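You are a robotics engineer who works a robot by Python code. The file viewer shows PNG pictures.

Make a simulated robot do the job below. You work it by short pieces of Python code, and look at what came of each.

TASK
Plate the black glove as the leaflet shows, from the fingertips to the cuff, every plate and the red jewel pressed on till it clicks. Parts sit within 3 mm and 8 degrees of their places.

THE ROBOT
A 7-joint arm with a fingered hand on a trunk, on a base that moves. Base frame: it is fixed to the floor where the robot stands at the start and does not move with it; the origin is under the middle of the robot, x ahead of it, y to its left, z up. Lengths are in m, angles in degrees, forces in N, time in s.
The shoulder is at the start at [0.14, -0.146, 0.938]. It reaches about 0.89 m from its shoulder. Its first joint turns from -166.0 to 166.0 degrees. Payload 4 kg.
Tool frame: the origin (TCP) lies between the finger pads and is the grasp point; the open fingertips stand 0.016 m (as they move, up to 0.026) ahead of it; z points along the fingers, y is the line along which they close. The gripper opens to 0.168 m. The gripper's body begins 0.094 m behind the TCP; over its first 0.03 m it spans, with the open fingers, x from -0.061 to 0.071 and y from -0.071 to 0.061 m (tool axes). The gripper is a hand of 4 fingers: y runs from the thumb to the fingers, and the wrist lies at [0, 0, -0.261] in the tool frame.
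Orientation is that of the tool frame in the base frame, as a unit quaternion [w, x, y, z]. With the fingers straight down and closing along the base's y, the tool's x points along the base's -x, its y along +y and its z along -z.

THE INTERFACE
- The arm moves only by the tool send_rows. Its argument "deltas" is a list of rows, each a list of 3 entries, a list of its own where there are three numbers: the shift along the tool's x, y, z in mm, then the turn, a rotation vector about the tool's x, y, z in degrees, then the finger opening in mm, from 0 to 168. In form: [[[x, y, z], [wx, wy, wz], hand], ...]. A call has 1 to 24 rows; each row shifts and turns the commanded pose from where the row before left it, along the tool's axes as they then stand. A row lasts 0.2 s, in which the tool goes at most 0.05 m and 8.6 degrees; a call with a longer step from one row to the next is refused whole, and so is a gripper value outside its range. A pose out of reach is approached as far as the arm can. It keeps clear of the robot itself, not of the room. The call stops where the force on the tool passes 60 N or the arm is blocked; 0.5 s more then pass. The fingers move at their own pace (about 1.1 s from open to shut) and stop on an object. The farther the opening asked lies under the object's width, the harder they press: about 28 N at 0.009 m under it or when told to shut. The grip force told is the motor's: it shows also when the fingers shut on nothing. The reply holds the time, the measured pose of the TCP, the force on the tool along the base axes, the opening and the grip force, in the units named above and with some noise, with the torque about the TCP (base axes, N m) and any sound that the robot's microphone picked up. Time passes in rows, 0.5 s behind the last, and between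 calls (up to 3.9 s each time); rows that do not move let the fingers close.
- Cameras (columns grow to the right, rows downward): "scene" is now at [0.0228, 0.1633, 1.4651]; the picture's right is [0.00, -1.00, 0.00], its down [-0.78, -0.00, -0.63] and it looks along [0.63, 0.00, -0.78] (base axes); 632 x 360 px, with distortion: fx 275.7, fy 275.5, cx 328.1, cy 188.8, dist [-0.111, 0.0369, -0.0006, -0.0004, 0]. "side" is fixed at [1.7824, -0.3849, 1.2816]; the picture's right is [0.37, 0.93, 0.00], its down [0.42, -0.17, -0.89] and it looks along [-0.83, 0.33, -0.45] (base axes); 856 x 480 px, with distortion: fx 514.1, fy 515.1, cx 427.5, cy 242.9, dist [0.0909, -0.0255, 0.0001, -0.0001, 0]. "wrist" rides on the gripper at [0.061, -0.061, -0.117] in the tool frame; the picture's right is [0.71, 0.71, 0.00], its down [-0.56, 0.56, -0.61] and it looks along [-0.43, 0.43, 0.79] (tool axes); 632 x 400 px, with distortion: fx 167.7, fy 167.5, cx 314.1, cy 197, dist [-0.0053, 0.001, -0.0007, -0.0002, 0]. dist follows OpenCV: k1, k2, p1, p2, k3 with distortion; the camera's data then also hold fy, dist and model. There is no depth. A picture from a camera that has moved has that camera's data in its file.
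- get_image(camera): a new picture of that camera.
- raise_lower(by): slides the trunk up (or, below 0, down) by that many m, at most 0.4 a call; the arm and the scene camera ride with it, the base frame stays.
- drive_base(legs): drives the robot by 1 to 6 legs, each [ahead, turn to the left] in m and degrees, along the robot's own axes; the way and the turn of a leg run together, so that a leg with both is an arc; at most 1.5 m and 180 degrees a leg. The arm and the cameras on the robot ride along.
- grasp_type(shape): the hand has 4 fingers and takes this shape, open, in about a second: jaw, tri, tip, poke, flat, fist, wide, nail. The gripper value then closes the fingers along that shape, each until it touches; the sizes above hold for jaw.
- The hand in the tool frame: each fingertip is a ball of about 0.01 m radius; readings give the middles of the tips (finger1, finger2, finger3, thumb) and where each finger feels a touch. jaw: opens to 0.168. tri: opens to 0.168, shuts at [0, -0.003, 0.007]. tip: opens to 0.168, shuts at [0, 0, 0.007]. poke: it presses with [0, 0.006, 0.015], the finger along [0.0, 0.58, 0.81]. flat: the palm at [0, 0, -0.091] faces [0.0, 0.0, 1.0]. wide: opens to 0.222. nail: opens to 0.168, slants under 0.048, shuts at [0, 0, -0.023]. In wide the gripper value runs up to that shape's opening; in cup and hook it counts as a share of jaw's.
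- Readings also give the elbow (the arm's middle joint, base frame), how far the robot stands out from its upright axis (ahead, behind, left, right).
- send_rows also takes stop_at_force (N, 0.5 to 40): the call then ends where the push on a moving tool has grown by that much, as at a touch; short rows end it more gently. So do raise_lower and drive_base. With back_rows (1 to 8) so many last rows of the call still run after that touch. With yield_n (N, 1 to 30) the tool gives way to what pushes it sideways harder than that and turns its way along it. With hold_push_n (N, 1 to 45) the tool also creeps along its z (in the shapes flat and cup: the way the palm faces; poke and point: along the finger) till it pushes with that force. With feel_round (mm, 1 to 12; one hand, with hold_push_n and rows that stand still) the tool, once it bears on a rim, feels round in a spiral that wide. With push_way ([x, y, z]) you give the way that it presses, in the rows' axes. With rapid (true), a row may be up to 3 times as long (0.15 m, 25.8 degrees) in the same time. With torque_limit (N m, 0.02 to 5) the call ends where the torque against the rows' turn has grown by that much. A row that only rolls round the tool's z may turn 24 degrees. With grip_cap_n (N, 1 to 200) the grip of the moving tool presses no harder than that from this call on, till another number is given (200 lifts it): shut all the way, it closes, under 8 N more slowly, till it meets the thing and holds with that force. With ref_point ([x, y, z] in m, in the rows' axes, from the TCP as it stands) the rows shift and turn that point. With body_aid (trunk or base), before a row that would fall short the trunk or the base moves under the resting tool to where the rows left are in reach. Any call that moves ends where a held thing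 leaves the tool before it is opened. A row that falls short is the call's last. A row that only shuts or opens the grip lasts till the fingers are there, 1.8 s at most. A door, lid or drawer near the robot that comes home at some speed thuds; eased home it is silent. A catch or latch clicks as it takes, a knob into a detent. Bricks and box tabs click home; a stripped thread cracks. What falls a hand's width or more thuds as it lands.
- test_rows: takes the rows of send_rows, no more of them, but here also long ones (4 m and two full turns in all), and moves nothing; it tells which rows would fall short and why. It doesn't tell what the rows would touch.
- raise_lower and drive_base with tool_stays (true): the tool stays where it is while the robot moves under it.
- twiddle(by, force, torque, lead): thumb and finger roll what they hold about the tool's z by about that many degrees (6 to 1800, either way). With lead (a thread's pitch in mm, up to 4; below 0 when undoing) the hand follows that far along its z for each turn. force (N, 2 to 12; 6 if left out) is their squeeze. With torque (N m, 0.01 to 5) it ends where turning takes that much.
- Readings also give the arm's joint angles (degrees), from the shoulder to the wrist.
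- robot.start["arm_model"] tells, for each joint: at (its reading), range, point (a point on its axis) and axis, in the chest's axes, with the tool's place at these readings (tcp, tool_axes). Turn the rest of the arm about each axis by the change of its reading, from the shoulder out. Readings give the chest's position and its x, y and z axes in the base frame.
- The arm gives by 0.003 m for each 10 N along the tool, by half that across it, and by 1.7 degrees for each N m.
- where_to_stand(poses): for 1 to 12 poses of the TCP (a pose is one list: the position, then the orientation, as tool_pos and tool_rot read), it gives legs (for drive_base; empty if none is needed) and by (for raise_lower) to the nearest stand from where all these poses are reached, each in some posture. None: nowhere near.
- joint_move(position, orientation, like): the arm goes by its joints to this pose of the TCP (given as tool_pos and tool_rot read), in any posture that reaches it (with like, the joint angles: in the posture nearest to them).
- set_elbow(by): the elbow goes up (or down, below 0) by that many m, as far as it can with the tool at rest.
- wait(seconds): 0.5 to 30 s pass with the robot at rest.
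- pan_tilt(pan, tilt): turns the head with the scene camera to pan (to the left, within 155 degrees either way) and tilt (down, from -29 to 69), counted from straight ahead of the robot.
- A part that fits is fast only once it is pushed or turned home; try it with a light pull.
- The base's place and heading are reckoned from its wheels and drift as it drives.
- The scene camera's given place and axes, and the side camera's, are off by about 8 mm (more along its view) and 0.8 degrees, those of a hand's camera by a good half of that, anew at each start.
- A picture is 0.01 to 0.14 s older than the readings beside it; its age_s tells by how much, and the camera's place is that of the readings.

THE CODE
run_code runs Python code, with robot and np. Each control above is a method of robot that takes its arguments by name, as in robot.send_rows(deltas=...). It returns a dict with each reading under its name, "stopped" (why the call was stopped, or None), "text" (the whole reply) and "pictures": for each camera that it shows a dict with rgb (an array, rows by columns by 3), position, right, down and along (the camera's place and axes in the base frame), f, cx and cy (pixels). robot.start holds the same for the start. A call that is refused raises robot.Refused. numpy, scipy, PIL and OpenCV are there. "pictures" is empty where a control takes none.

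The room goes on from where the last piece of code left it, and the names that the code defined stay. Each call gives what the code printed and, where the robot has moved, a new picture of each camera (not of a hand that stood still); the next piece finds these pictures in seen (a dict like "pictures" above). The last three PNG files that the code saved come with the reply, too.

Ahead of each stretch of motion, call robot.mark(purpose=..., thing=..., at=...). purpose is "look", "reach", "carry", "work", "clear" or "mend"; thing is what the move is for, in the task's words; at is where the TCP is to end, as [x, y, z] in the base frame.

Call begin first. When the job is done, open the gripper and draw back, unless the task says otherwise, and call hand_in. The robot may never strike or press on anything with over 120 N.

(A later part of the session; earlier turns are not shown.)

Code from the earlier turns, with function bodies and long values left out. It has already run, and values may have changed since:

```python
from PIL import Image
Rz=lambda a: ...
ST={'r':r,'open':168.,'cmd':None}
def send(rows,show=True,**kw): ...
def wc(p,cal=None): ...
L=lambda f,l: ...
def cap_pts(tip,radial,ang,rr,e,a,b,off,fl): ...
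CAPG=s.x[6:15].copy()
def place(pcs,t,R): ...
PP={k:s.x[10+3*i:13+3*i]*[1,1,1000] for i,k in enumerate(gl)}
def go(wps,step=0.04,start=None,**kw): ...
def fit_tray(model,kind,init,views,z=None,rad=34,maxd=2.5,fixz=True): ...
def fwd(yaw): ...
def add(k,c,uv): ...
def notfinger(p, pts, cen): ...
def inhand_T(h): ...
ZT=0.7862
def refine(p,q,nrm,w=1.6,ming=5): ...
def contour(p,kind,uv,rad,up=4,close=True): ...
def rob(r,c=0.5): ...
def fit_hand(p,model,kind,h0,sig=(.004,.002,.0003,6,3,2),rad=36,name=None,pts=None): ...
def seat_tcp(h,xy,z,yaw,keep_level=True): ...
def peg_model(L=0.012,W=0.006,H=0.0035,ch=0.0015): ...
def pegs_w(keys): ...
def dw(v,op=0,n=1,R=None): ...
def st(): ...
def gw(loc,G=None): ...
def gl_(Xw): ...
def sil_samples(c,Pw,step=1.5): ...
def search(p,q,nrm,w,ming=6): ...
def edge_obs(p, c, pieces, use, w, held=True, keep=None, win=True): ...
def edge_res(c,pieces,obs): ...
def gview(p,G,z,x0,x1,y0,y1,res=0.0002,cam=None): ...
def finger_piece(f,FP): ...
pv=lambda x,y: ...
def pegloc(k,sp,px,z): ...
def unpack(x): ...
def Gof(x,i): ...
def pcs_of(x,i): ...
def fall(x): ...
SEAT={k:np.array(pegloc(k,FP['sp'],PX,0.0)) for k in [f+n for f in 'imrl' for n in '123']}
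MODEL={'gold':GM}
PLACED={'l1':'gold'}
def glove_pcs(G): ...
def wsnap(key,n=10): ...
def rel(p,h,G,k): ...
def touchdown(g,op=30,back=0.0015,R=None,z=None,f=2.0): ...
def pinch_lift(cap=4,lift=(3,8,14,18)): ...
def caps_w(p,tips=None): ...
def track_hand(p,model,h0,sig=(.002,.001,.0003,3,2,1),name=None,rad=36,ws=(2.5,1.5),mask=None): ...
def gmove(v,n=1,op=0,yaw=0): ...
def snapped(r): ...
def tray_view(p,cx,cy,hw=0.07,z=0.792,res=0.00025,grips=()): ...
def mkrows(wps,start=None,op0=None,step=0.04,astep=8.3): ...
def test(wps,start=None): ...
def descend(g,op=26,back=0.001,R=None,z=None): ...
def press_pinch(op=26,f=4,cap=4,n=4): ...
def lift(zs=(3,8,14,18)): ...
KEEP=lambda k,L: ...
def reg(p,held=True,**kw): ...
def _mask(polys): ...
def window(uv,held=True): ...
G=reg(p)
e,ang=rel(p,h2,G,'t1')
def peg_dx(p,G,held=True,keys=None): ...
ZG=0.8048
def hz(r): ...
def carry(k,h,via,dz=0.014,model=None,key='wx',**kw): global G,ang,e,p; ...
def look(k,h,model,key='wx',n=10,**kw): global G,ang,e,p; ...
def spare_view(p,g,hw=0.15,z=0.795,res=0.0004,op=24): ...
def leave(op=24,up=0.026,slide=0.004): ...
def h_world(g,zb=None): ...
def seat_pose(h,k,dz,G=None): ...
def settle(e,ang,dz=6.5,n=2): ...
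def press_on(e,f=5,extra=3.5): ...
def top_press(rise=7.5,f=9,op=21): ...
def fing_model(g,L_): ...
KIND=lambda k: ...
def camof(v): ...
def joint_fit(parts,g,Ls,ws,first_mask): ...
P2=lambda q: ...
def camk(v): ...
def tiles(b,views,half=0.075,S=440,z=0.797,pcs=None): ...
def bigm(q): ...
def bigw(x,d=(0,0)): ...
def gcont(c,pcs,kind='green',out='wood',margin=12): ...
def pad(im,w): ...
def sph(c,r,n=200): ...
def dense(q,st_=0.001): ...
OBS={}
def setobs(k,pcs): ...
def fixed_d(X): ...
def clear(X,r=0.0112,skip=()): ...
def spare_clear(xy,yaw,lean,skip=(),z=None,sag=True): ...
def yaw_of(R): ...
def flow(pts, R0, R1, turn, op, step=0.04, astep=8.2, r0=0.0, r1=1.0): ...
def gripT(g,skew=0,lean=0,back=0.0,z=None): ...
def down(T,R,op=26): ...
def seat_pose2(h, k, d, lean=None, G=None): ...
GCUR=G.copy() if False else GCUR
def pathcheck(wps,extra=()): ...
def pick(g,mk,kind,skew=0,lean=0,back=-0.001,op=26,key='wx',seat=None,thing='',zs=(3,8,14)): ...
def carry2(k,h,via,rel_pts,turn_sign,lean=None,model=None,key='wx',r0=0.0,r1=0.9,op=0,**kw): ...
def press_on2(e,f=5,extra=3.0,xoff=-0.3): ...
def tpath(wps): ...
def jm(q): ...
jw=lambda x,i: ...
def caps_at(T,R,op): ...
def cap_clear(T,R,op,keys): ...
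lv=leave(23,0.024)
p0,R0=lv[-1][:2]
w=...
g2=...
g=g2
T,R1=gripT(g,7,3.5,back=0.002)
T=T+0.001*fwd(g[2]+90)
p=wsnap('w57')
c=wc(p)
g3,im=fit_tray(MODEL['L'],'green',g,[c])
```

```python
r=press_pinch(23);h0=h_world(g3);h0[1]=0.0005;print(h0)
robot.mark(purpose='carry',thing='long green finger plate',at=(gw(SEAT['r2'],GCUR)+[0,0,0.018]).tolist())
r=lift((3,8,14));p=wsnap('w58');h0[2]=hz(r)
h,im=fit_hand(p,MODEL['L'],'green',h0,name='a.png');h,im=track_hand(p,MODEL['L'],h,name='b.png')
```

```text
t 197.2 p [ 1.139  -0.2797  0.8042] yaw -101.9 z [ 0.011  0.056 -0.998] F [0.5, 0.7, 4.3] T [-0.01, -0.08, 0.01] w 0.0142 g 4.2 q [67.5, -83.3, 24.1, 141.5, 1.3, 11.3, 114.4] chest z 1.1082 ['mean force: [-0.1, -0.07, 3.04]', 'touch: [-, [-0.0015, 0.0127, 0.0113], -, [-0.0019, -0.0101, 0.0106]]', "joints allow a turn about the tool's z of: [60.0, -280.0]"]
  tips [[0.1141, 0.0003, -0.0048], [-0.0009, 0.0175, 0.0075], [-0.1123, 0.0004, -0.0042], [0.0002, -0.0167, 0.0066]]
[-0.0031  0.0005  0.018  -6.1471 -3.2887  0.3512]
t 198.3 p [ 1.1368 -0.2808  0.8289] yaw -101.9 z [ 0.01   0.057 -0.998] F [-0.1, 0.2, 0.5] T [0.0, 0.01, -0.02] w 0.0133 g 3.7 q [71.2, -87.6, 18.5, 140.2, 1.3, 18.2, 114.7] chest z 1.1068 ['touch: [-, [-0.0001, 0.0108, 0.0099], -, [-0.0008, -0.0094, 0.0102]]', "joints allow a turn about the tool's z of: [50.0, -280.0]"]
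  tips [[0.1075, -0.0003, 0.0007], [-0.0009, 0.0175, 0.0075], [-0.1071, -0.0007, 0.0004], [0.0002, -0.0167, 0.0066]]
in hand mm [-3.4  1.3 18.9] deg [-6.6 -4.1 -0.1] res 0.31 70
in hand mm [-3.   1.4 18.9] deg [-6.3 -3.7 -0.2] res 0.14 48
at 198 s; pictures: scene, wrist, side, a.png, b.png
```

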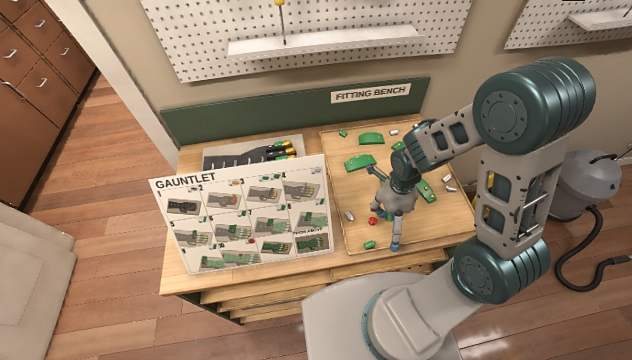

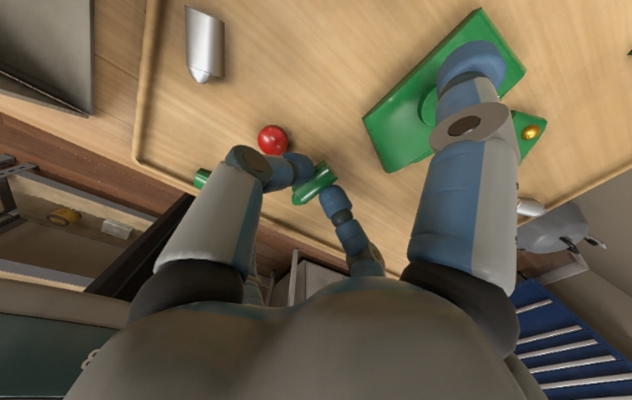

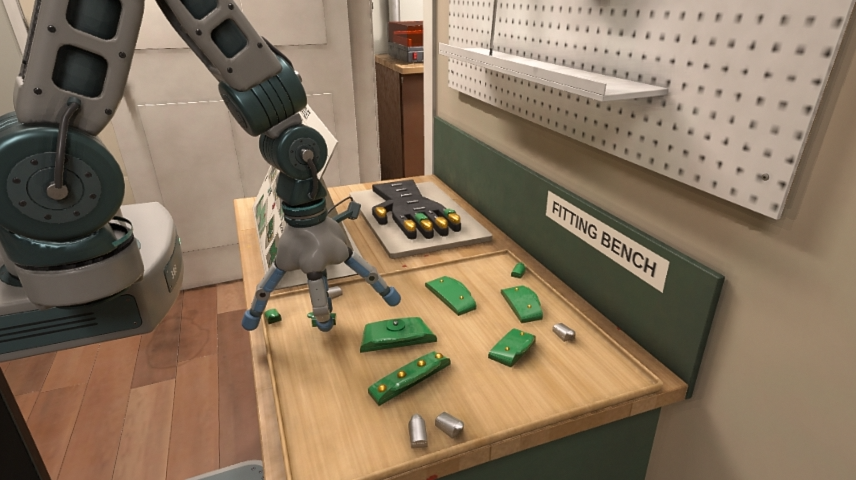

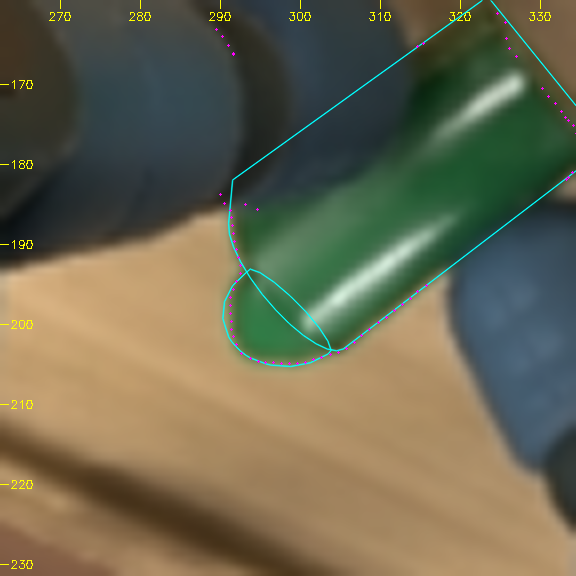

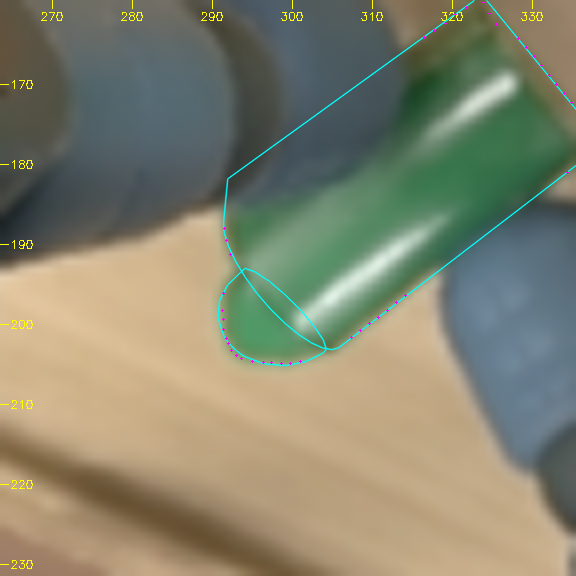

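```python
OBS.pop('m_b')
h=carry2('r2',h,[[1.13,-0.23,0.856],[1.09,-0.09,0.868],[0.95,0.005,0.866]],[[12,-1,25],[-1.5,0,20],[-2,0,13]],+1,lean=3.5,model=MODEL['L'],key='w59',r0=0.1,r1=0.75)
```

```text
path 21 {'leaflet': (56.7, 5, 11), 'wall': (80.7, 19, 9), 'shelf': (19.0, 18, 13), 'tray': (29.0, 0, 2)}
t 202.9 p [0.8515 0.0394 0.8449] yaw 3.5 z [-0.06   0.002 -0.998] F [-0.3, -1.0, 0.4] T [-0.02, 0.0, -0.01] w 0.0126 g 4.1 q [18.4, -46.1, 62.6, 53.1, -6.4, 62.6, 27.0] chest z 1.1089 ['touch: [-, [0.0004, 0.0105, 0.0108], -, [-0.0004, -0.009, 0.0099]]', "joints allow a turn about the tool's z of: [150.0, -240.0]"]
  cam-pose [0.8507 0.0372 0.8459] err mm [ 0.4  0.4 -2.1] deg [ 0.02 -0.18 -0.07] rows 21
reg d [-0.61 -0.34  0.31  0.15] sd [0.11 0.06 0.14 0.09] n 241 res 0.07
 peg dx [-0.5 -0.6 -0.6 -0.6 -0.8]
in hand mm [-2.8  0.8 18.9] deg [-4.9 -3.7 -0.2] res 0.25 46
plate from seat r2 [-0.45  0.12 10.58] yaw,pitch,roll [ 1.2 -0.4 -0.1]
at 203 s; pictures: scene, wrist, side, a.png, b.png
```

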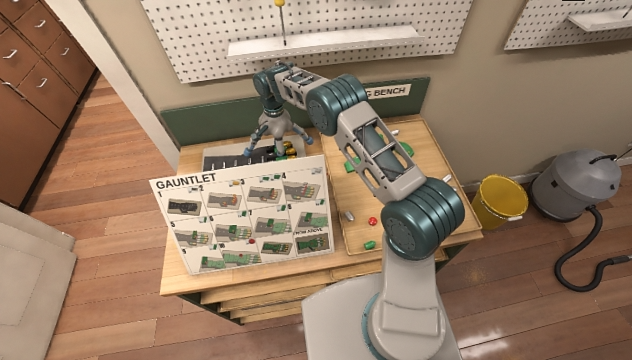

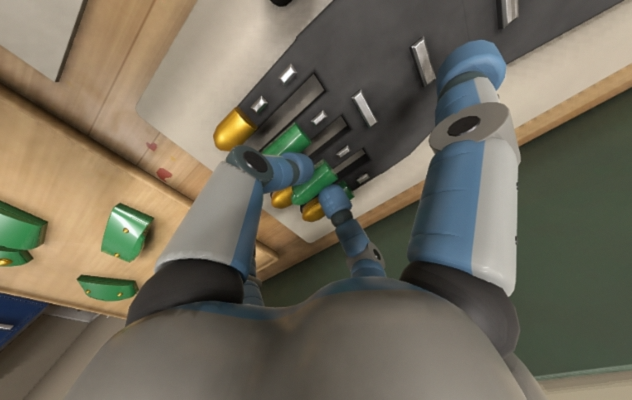

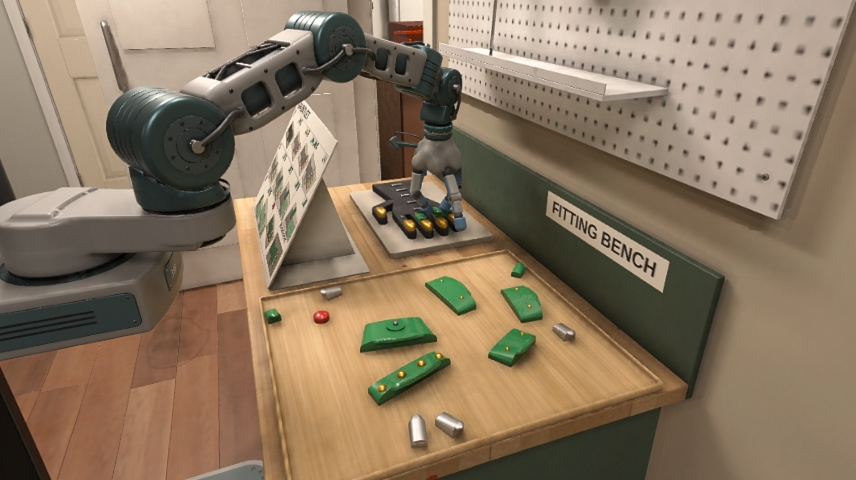

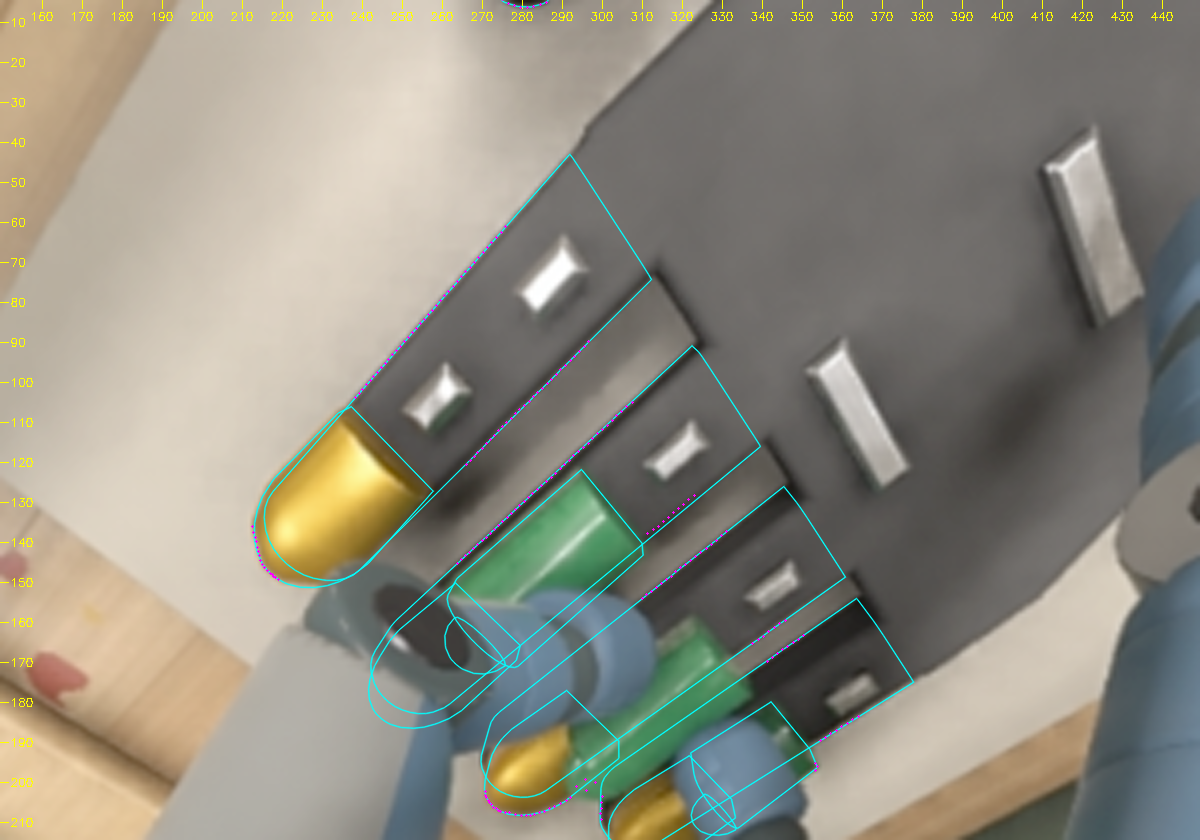

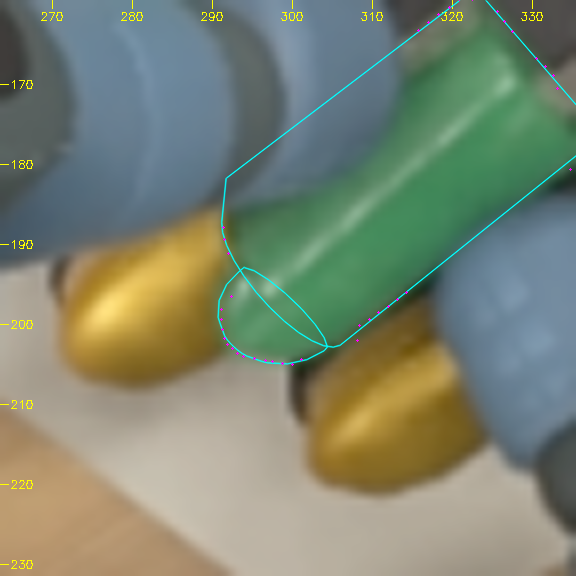

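```python
def nb_clear(k,h,dzs,lean=None,op=15):
    for s_,mk in PLACED.items():
        if 'P'+s_ not in OBS: setobs('P'+s_,place(MODEL[mk],gw(SEAT[s_],GCUR),Rz(GCUR[3])))
    for dz in dzs:
        T,R=seat_pose2(h,k,[0,0,dz],lean);o=cap_clear(T,R,op,['P'+s_ for s_ in PLACED]);print(dz,{a:b for a,b in o.items() if min(b)<3})
nb_clear('r2',h,[10,8,6,4,2,0])
robot.mark(purpose='work',thing='long green finger plate (ring finger)',at=(gw(SEAT['r2'],G)+[0,0,0.018]).tolist())
st();send(gmove([0,0,0],1,yaw=-1.0)[:0]+gmove([-0.2,0,-2.0],1,yaw=-1.0),show=False) if False else None
r=press_on2(e,f=6)
h=look('r2',h,MODEL['L'],'w60')
```

```text
10 {'Pl2': [0.7, 36.2], 'Pm2': [34.7, -0.9]}
8 {'Pl2': [-0.9, 35.6], 'Pm2': [34.1, -2.3]}
6 {'Pl2': [-2.2, 35.1], 'Pm2': [33.5, -3.6]}
4 {'Pl2': [-3.2, 34.7], 'Pm2': [33.0, -5.0]}
2 {'Pl1': [2.8, 35.6], 'Pl2': [-3.3, 34.4], 'Pm2': [32.7, -5.3]}
0 {'Pl1': [2.2, 35.3], 'Pl2': [-3.3, 34.2], 'Pm2': [32.4, -4.9]}
t 205.7 p [0.8511 0.0369 0.8368] yaw 3.5 z [-0.058  0.004 -0.998] F [0.2, 0.7, 0.8] T [-0.01, -0.01, 0.02] w 0.0137 g 4.4 q [18.3, -46.1, 63.2, 53.5, -6.2, 61.5, 26.8] chest z 1.1087 ['touch: [-, [-0.0001, 0.0104, 0.0103], -, [-0.0008, -0.0099, 0.0102]]', "joints allow a turn about the tool's z of: [150.0, -240.0]", "stopped in row 12: the force on the tool changed by as much as was asked; the commanded pose now lies on the row's line, as far along as the tool got"]
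NO SNAP [[0.1075, -0.0003, 0.0007], [0.0001, 0.016, 0.0068], [-0.1071, -0.0007, 0.0004], [0.0002, -0.0167, 0.0066]]
reg d [-0.29  0.5   0.55  0.08] sd [0.17 0.05 0.16 0.09] n 244 res 0.07
 peg dx [-0.5 -0.5 -0.5 -0.4 -0.2]
in hand mm [-3.2  1.1 18.9] deg [-4.  -4.  -0.2] res 0.26 43
plate from seat r2 [-0.16 -0.21  2.58] yaw,pitch,roll [ 2.1 -0.6  0.1]
at 206 s; pictures: scene, wrist, side, a.png, b.png
```

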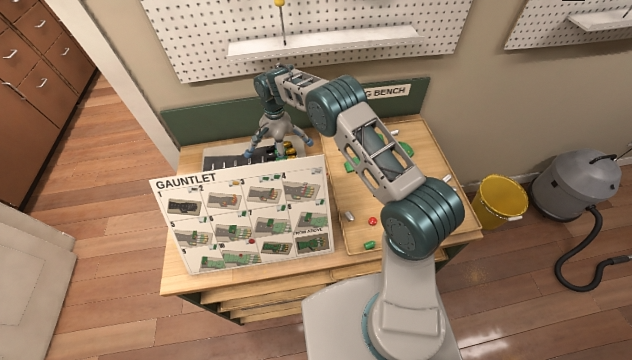

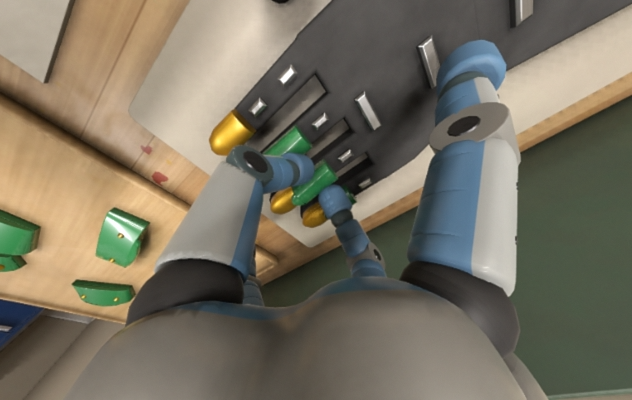

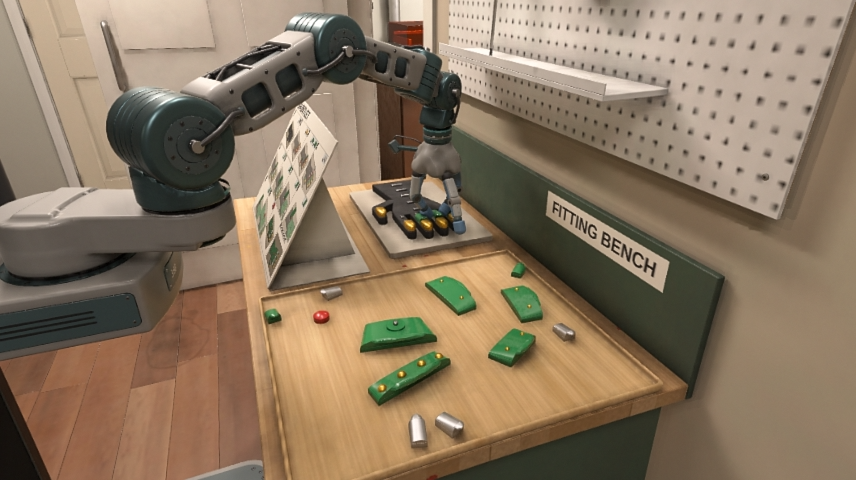

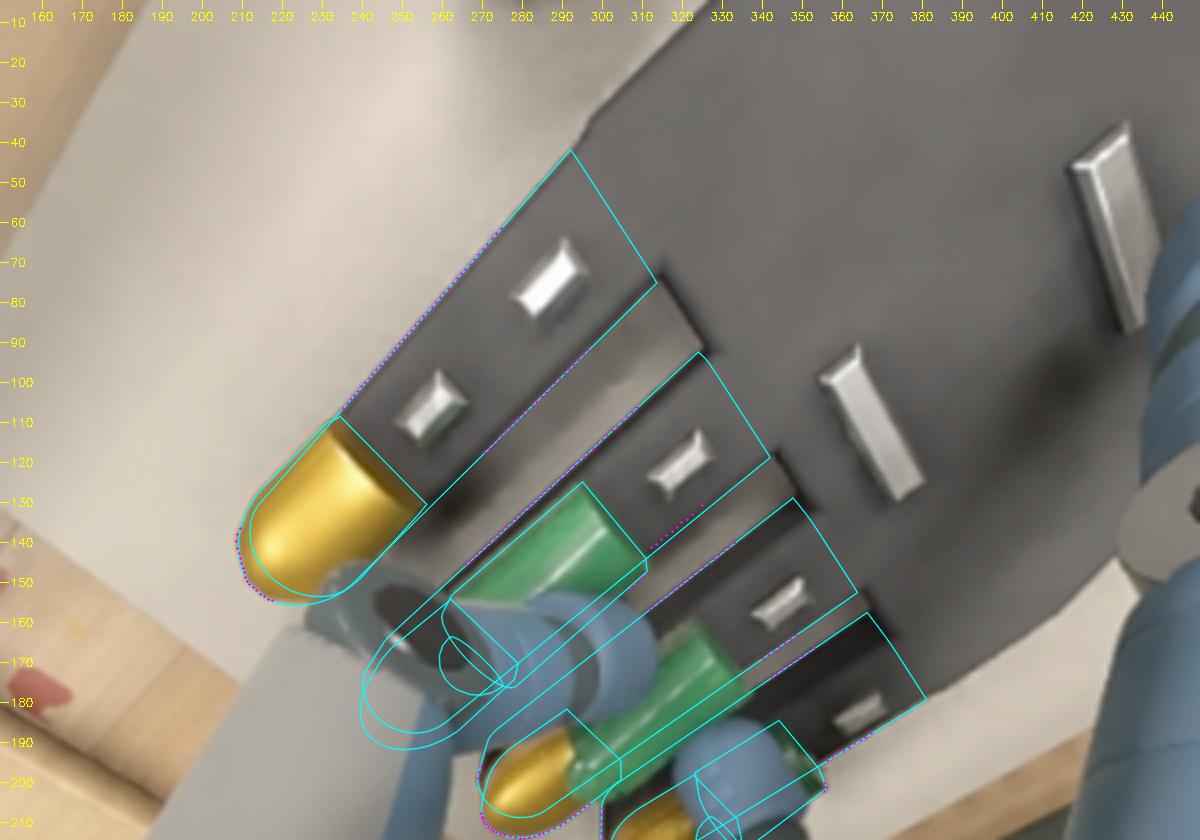

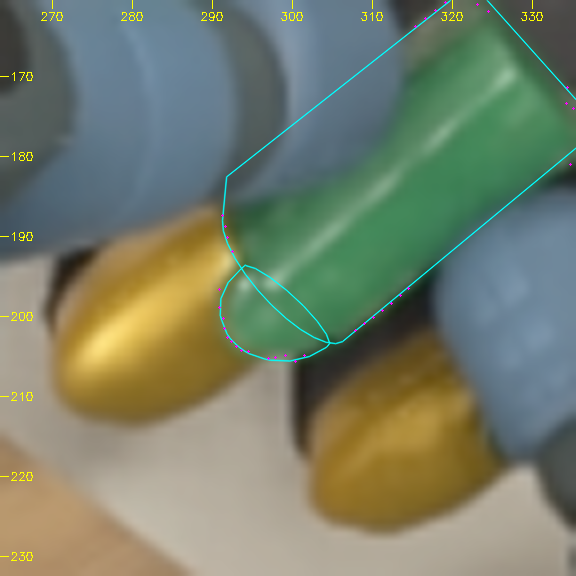

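```python
st();r=send(gmove([0,0,-5],5,yaw=-1.5),stop_at_force=11);print(snapped(r),r['fingertips'])
h=look('r2',h,MODEL['L'],'w61')
```

```text
t 207.0 p [0.8511 0.0369 0.8364] yaw 2.2 z [-0.062  0.003 -0.998] F [-0.8, -0.6, 5.1] T [-0.01, -0.02, 0.07] w 0.0137 g 4.5 q [18.1, -45.5, 63.4, 53.5, -6.7, 61.3, 28.1] chest z 1.1089 ['touch: [-, [-0.0012, 0.0164, 0.0084], -, [-0.0006, -0.0143, 0.0095]]', "joints allow a turn about the tool's z of: [150.0, -230.0]"]
False [[0.1075, -0.0003, 0.0007], [0.0007, 0.017, 0.0066], [-0.1071, -0.0007, 0.0004], [0.0002, -0.0167, 0.0066]]
reg d [ 0.17 -0.65 -0.4  -0.05] sd [0.17 0.05 0.15 0.09] n 256 res 0.07
 peg dx [-0.5 -0.3 -0.4 -0.4 -0.4]
in hand mm [-3.3  1.1 18.9] deg [-3.8 -3.9 -0.2] res 0.27 43
plate from seat r2 [0.19 0.05 1.52] yaw,pitch,roll [ 1.1 -0.3 -0. ]
at 207 s; pictures: scene, wrist, side, a.png, b.png
```

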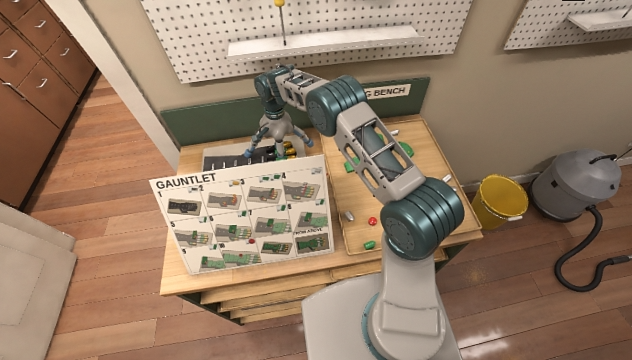

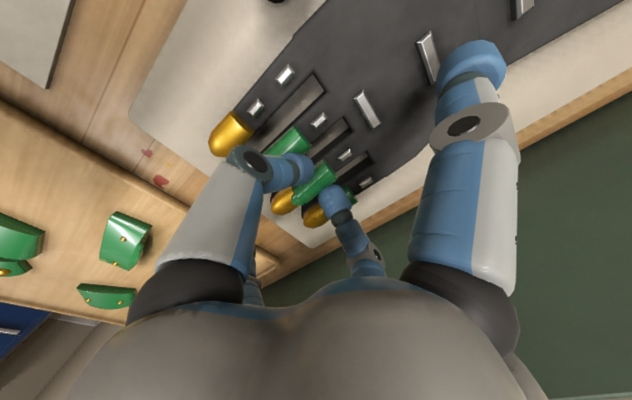

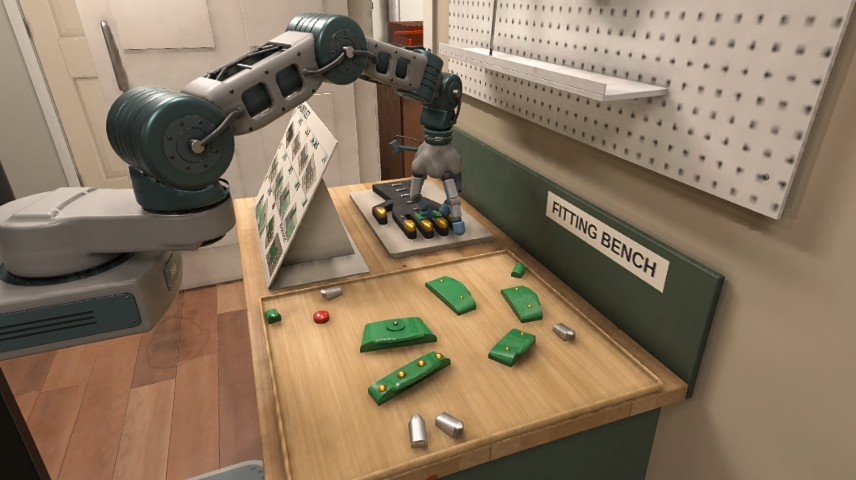

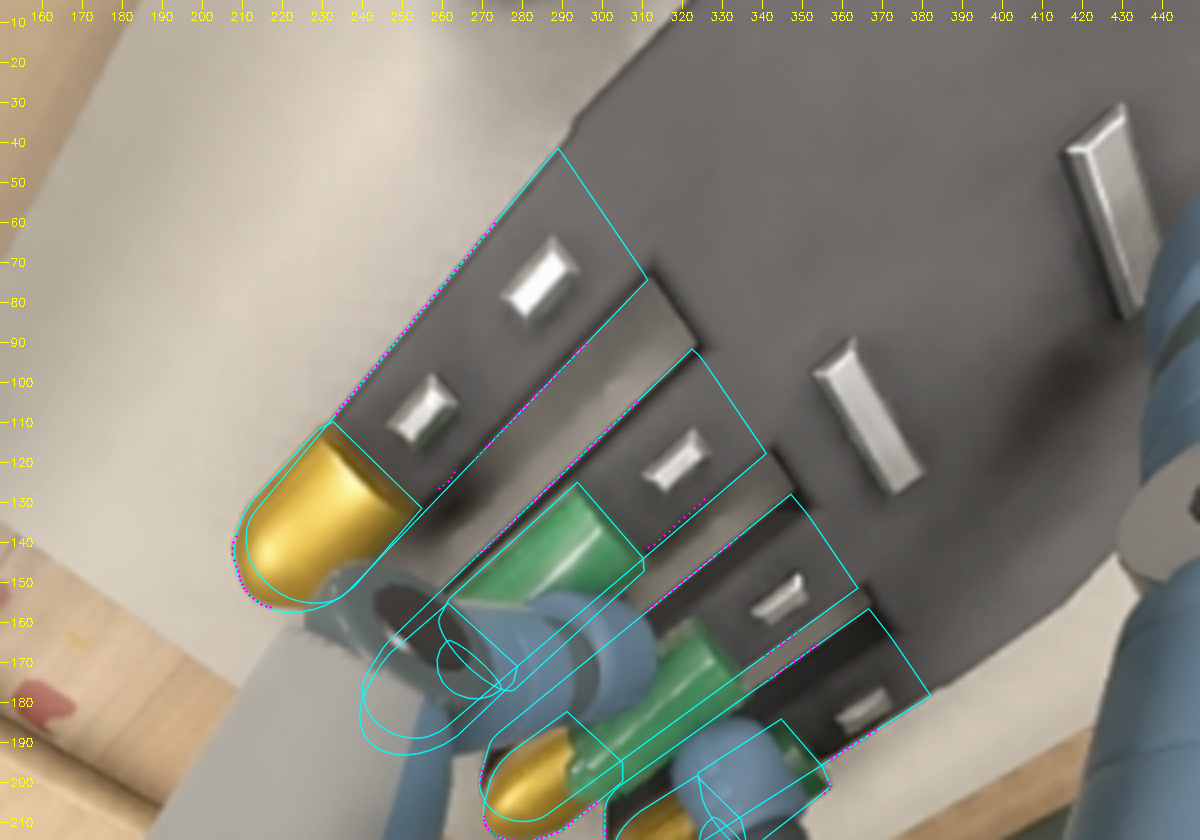

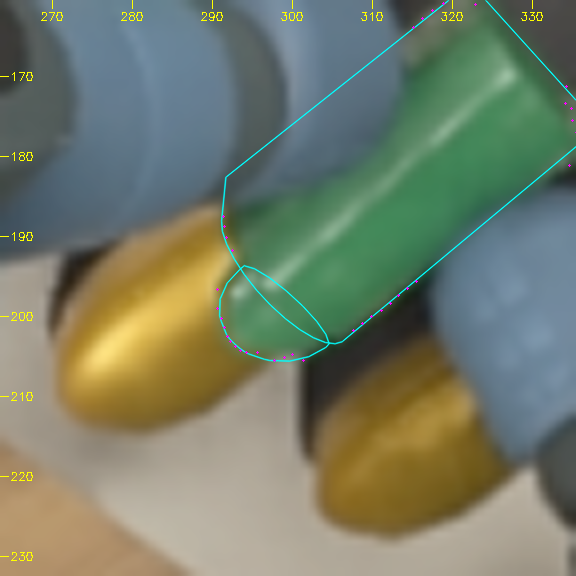

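```python
r=top_press(rise=8,op=19)
p=wsnap('w62');G=reg(p,name='a.png')
```

```text
t 208.9 p [0.8518 0.0378 0.8417] yaw 2.0 z [-0.062  0.003 -0.998] F [-1.9, 0.3, 1.8] T [0.02, 0.0, 0.01] w 0.0088 g 4.1 q [18.1, -45.5, 62.6, 53.8, -6.8, 62.0, 28.4] chest z 1.1089 ['touch: [-, [-0.0001, 0.0079, 0.0136], -, [-0.0022, -0.0059, 0.0126]]', "joints allow a turn about the tool's z of: [150.0, -240.0]"]
[[0.1213, 0.0, -0.0096], [-0.0001, 0.0114, 0.0049], [-0.1217, -0.0003, -0.0098], [0.0, -0.0104, 0.0047]] False
t 210.5 p [0.8514 0.0376 0.8422] yaw 2.0 z [-0.062  0.001 -0.998] F [-0.3, 0.1, 1.1] T [0.0, -0.04, -0.01] w 0.0055 g 4.6 q [17.9, -45.3, 62.4, 53.9, -6.8, 62.1, 28.4] chest z 1.1088 ['touch: [-, [-0.0039, 0.0091, 0.0155], -, [-0.0046, -0.0083, 0.016]]', "joints allow a turn about the tool's z of: [150.0, -240.0]", 'heard: snap', "stopped in row 6: the force on the tool changed by as much as was asked; the commanded pose now lies on the row's line, as far along as the tool got"]
SNAP [[0.1063, -0.0005, -0.0003], [0.0003, 0.0092, 0.0061], [-0.1072, -0.0005, 0.0002], [0.0005, -0.0101, 0.006]]
reg d [0.19 0.61 0.28 0.08] sd [0.11 0.05 0.13 0.09] n 257 res 0.06
 peg dx [-0.6 -0.4 -0.8 -0.8 -0.7]
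at 210 s; pictures: scene, wrist, side, a.png
```

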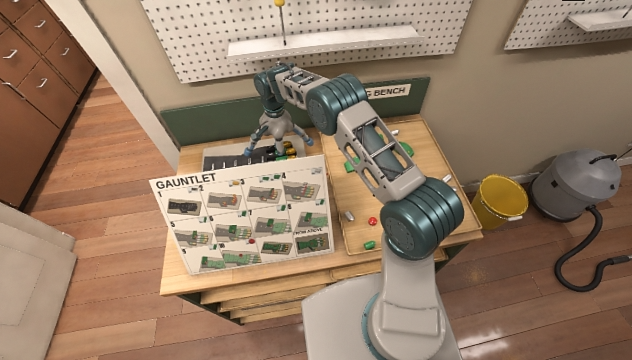

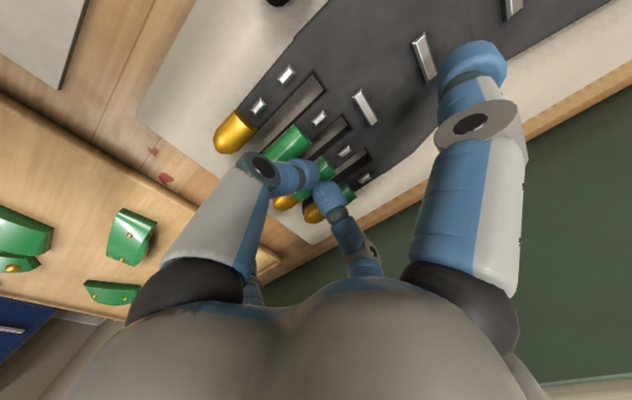

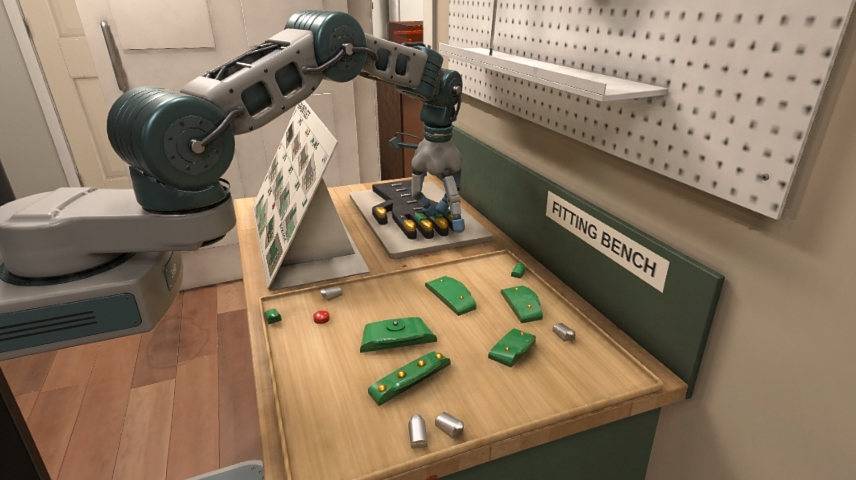

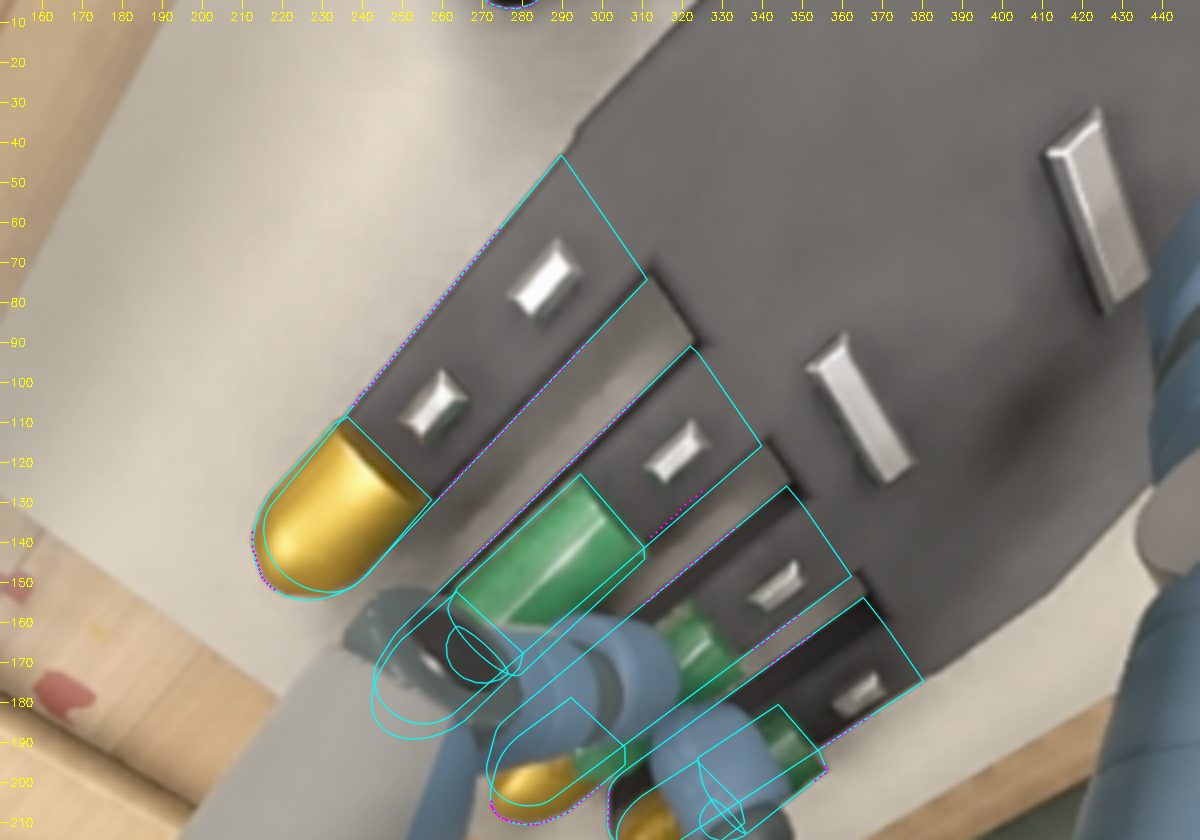

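```python
PLACED['r2']='L'
g=PP['m_near'];T,R1=gripT(g,3,0)
p0=st();R0=ST['R'];lv=[(p0+[0,0,0.004],R0,14),(p0+[0.002,-0.003,0.016],R0,14)];p0=lv[-1][0]
w=flow([p0,[0.93,0.005,0.868],[1.10,-0.09,0.868],[1.125,-0.22,0.864],[1.10,-0.33,0.85],T+[0.004,0,0.032],T+[0,0,0.024]],R0,R1,g[2]+3-yaw_of(R0),18,r0=0.0,r1=0.9)
if pathcheck(w)>2:
    robot.mark(purpose='clear',thing='long green finger plate (ring finger)',at=p0.tolist());go(lv)
    robot.mark(purpose='reach',thing='short green finger plate at the rim',at=T.tolist());go(w)
    p=wsnap('w63');c=wc(p);g2,im=fit_tray(MODEL['S'],'green',g,[c]);Image.fromarray(im).save('a.png')
    Image.fromarray(tray_view(c,g2[0],g2[1],0.06,z=0.7927,res=0.00015)).save('b.png')
```

```text
path 19 {'leaflet': (18.6, 10, 1), 'wall': (88.2, 0, 9), 'shelf': (22.9, 0, 13), 'tray': (31.1, 18, 2)}
t 211.4 p [0.8534 0.0342 0.862 ] yaw 2.0 z [-0.062  0.003 -0.998] F [0.3, -0.7, 0.5] T [0.03, 0.0, -0.02] w 0.0142 g 0.0 q [18.6, -46.1, 59.8, 55.2, -7.1, 63.4, 28.9] chest z 1.1088 ["joints allow a turn about the tool's z of: [150.0, -260.0]"]
  cam-pose [0.8538 0.0339 0.8622] err mm [-0.6 -0.7  2.9] deg [ 0.08  0.03 -0.05] rows 2
t 215.7 p [ 1.0582 -0.3483  0.8289] yaw 10.2 z [ 0.006  0.001 -1.   ] F [-0.1, 0.0, 0.3] T [-0.04, 0.02, 0.01] w 0.0191 g 0.0 q [83.2, -118.0, 21.0, 136.6, 0.4, 22.5, 21.4] chest z 1.1089 ["joints allow a turn about the tool's z of: [160.0, -190.0]"]
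  cam-pose [ 1.0572 -0.3476  0.8281] err mm [ 1.1  2.1 -0.7] deg [ 0.12 -0.36  0.14] rows 19
fit [ 1.0563 -0.3504  4.7347] med res 0.46
at 216 s; pictures: scene, wrist, side, a.png, b.png
```

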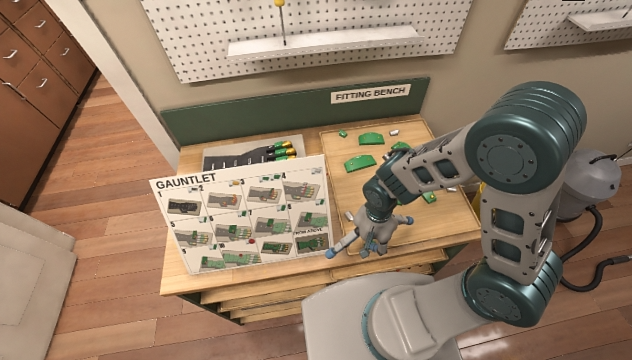

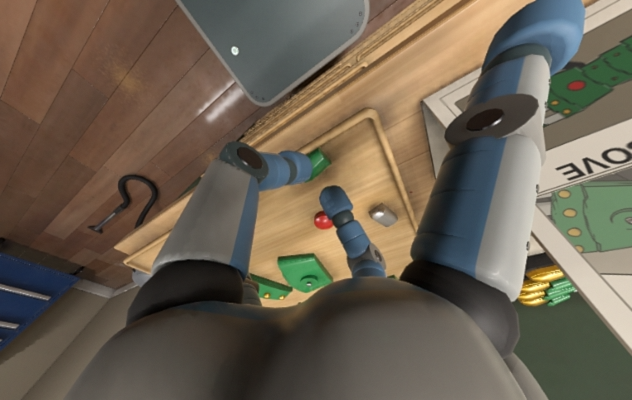

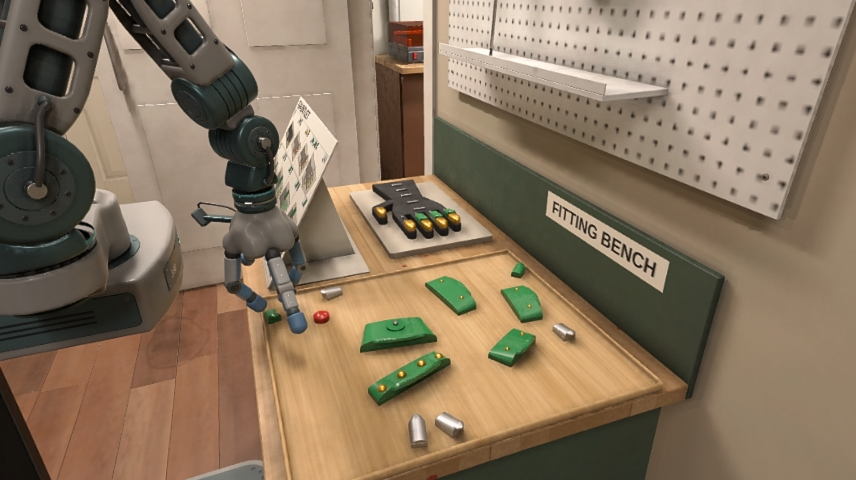

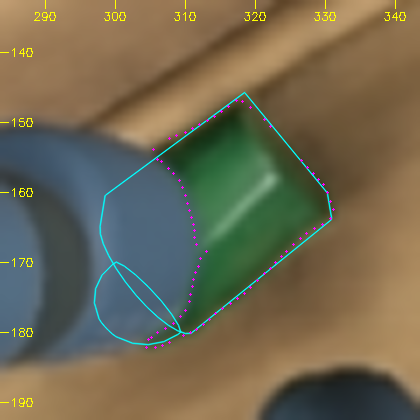

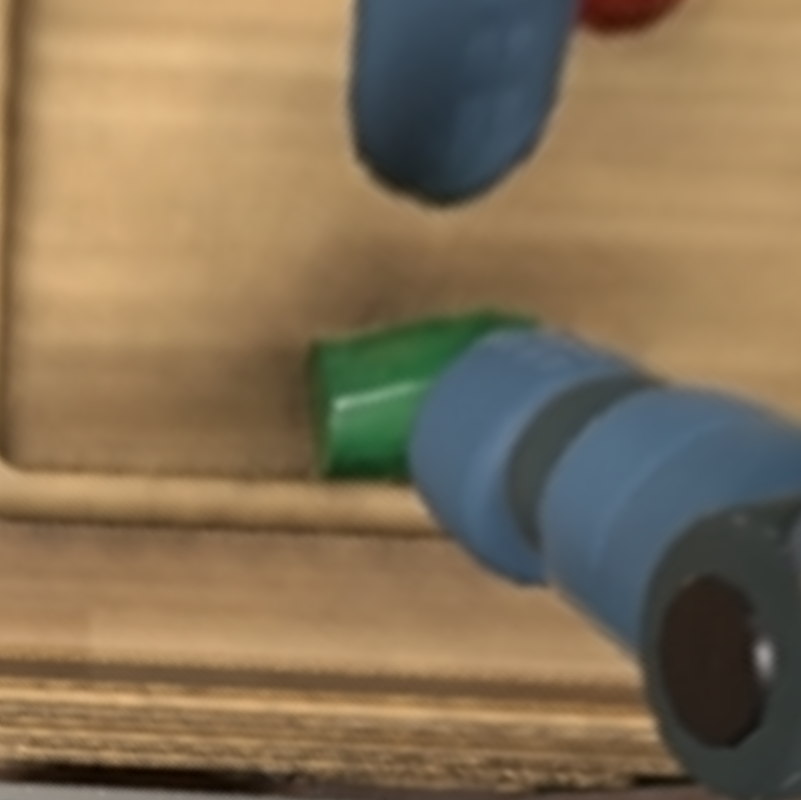

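```python
g=np.array([1.0563,-0.3502,6.0]);T,R1=gripT(g,2,0,z=ZG+0.0078)
r=go([(T+[0,0,0.004],R1,18,0.007),(T,R1,18,0.002)],stop_at_force=3)
robot.mark(purpose='work',thing='short green finger plate (slide it off the rim)',at=(T+[0.008,0.022,0]).tolist())
r=send([[[0,0,0],[0,0,0],0]],grip_cap_n=3);print(r['fingertips'])
p=wsnap('w64');c=wc(p);Image.fromarray(tray_view(c,g[0],g[1],0.06,z=0.7927,res=0.00015)).save('b.png')
```

```text
t 216.8 p [ 1.0569 -0.3515  0.8122] yaw 7.9 z [-0.004 -0.002 -1.   ] F [0.6, -0.6, 0.1] T [-0.01, 0.01, 0.0] w 0.0191 g 0.0 q [83.5, -117.9, 24.5, 136.8, -0.3, 18.7, 23.6] chest z 1.1088 ["joints allow a turn about the tool's z of: [150.0, -200.0]"]
  cam-pose [ 1.0562 -0.3511  0.8103] err mm [-0.1 -0.9 -2.3] deg [-0.19  0.25  0.02] rows 4
t 218.1 p [ 1.0582 -0.3512  0.8129] yaw 8.0 z [-0.006 -0.    -1.   ] F [-0.5, -0.5, 3.8] T [-0.02, -0.02, 0.0] w 0.0042 g 3.6 q [83.4, -117.9, 24.4, 136.8, -0.3, 18.7, 23.5] chest z 1.1089 ['mean force: [0.08, 0.04, 1.09]', 'touch: [-, [-0.0006, 0.0064, 0.0127], -, [-0.0016, -0.0066, 0.0137]]', "joints allow a turn about the tool's z of: [150.0, -200.0]"]
[[0.118, 0.0, -0.0082], [0.0005, 0.0093, 0.0054], [-0.1179, 0.0001, -0.0075], [0.0001, -0.0109, 0.0065]]
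at 218 s; pictures: scene, wrist, side, b.png
```

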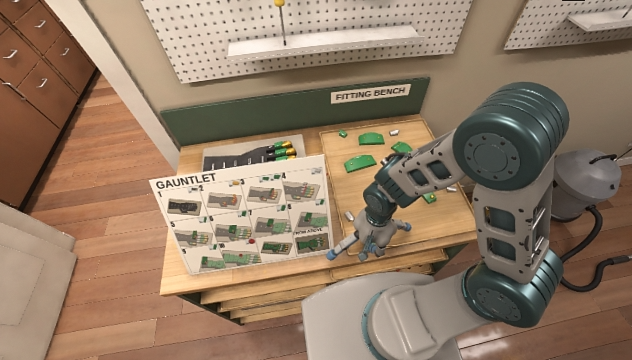

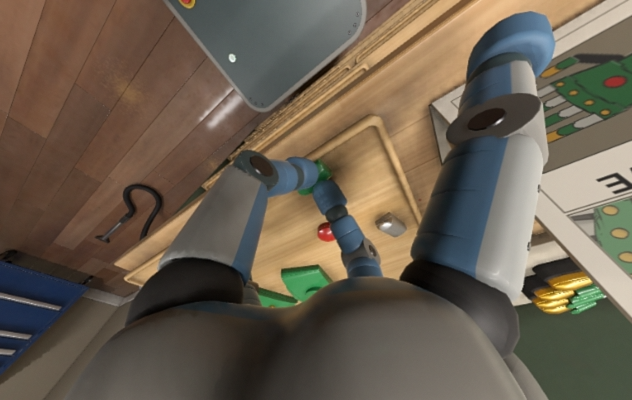

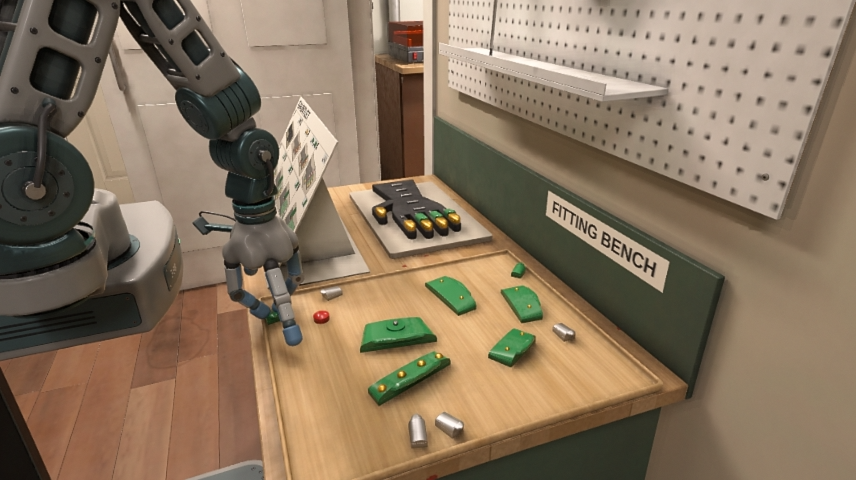

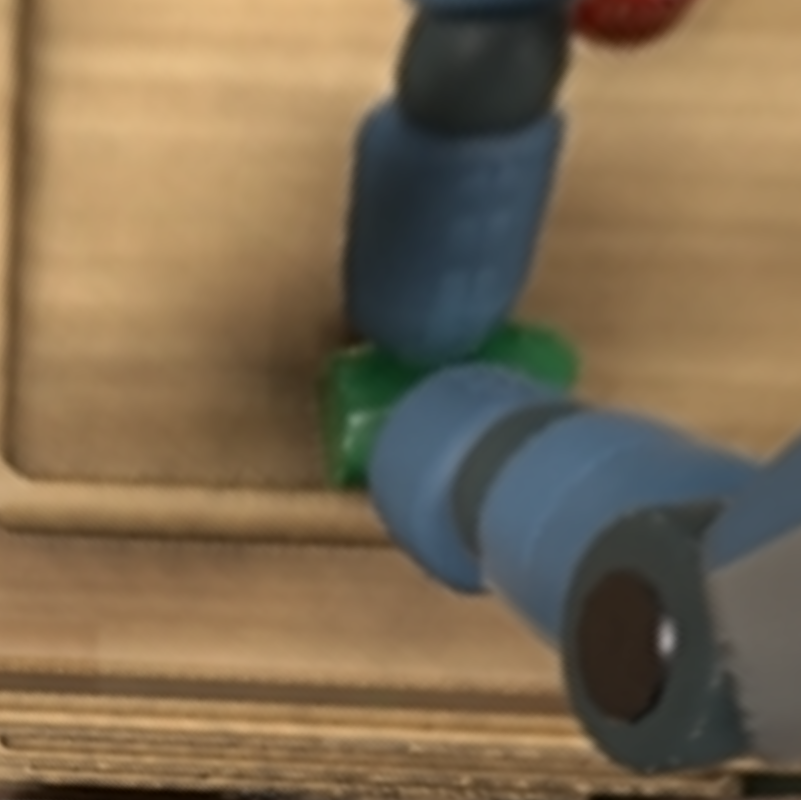

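```python
st();rows=dw([9,23,0],0,6)
for q in rows: q[1]=[0,0,-7/6]
r=send(rows,hold_push_n=2.5);print(r['fingertips'])
r=send([[[0,0,0],[0,0,0],24]])
p=wsnap('w65');c=wc(p);t_=st();g2,im=fit_tray(MODEL['S'],'green',[t_[0],t_[1],12],[c]);Image.fromarray(im).save('a.png');print(t_,yaw_of(ST['R']))
Image.fromarray(tray_view(c,g[0],g[1],0.06,z=0.7927,res=0.00015)).save('b.png')
```

```text
t 219.7 p [ 1.0643 -0.3288  0.8132] yaw 15.1 z [-0.006 -0.003 -1.   ] F [-0.7, -1.1, 4.1] T [-0.03, -0.01, 0.01] w 0.0046 g 3.1 q [81.4, -112.4, 25.5, 134.3, -0.3, 20.1, 13.0] chest z 1.1089 ['touch: [-, [-0.0037, 0.0068, 0.0157], -, [-0.0024, -0.0081, 0.0136]]', "joints allow a turn about the tool's z of: [160.0, -180.0]"]
[[0.1123, -0.0004, -0.0029], [0.0003, 0.0094, 0.0056], [-0.1107, 0.0, -0.0037], [0.0001, -0.0109, 0.0065]]
t 220.7 p [ 1.0641 -0.3277  0.8111] yaw 15.1 z [-0.006 -0.001 -1.   ] F [-0.1, -0.3, 0.1] T [-0.01, -0.01, -0.01] w 0.0246 g 0.1 q [81.4, -112.5, 25.7, 134.3, -0.2, 19.8, 13.0] chest z 1.1088 ['mean force: [-0.2, -0.6, 1.22]', "joints allow a turn about the tool's z of: [160.0, -180.0]"]
fit [ 1.0656 -0.3284 13.673 ] med res 0.37
[ 1.065  -0.3275  0.8113] 15.103377936835997
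at 221 s; pictures: scene, wrist, side, a.png, b.png
```

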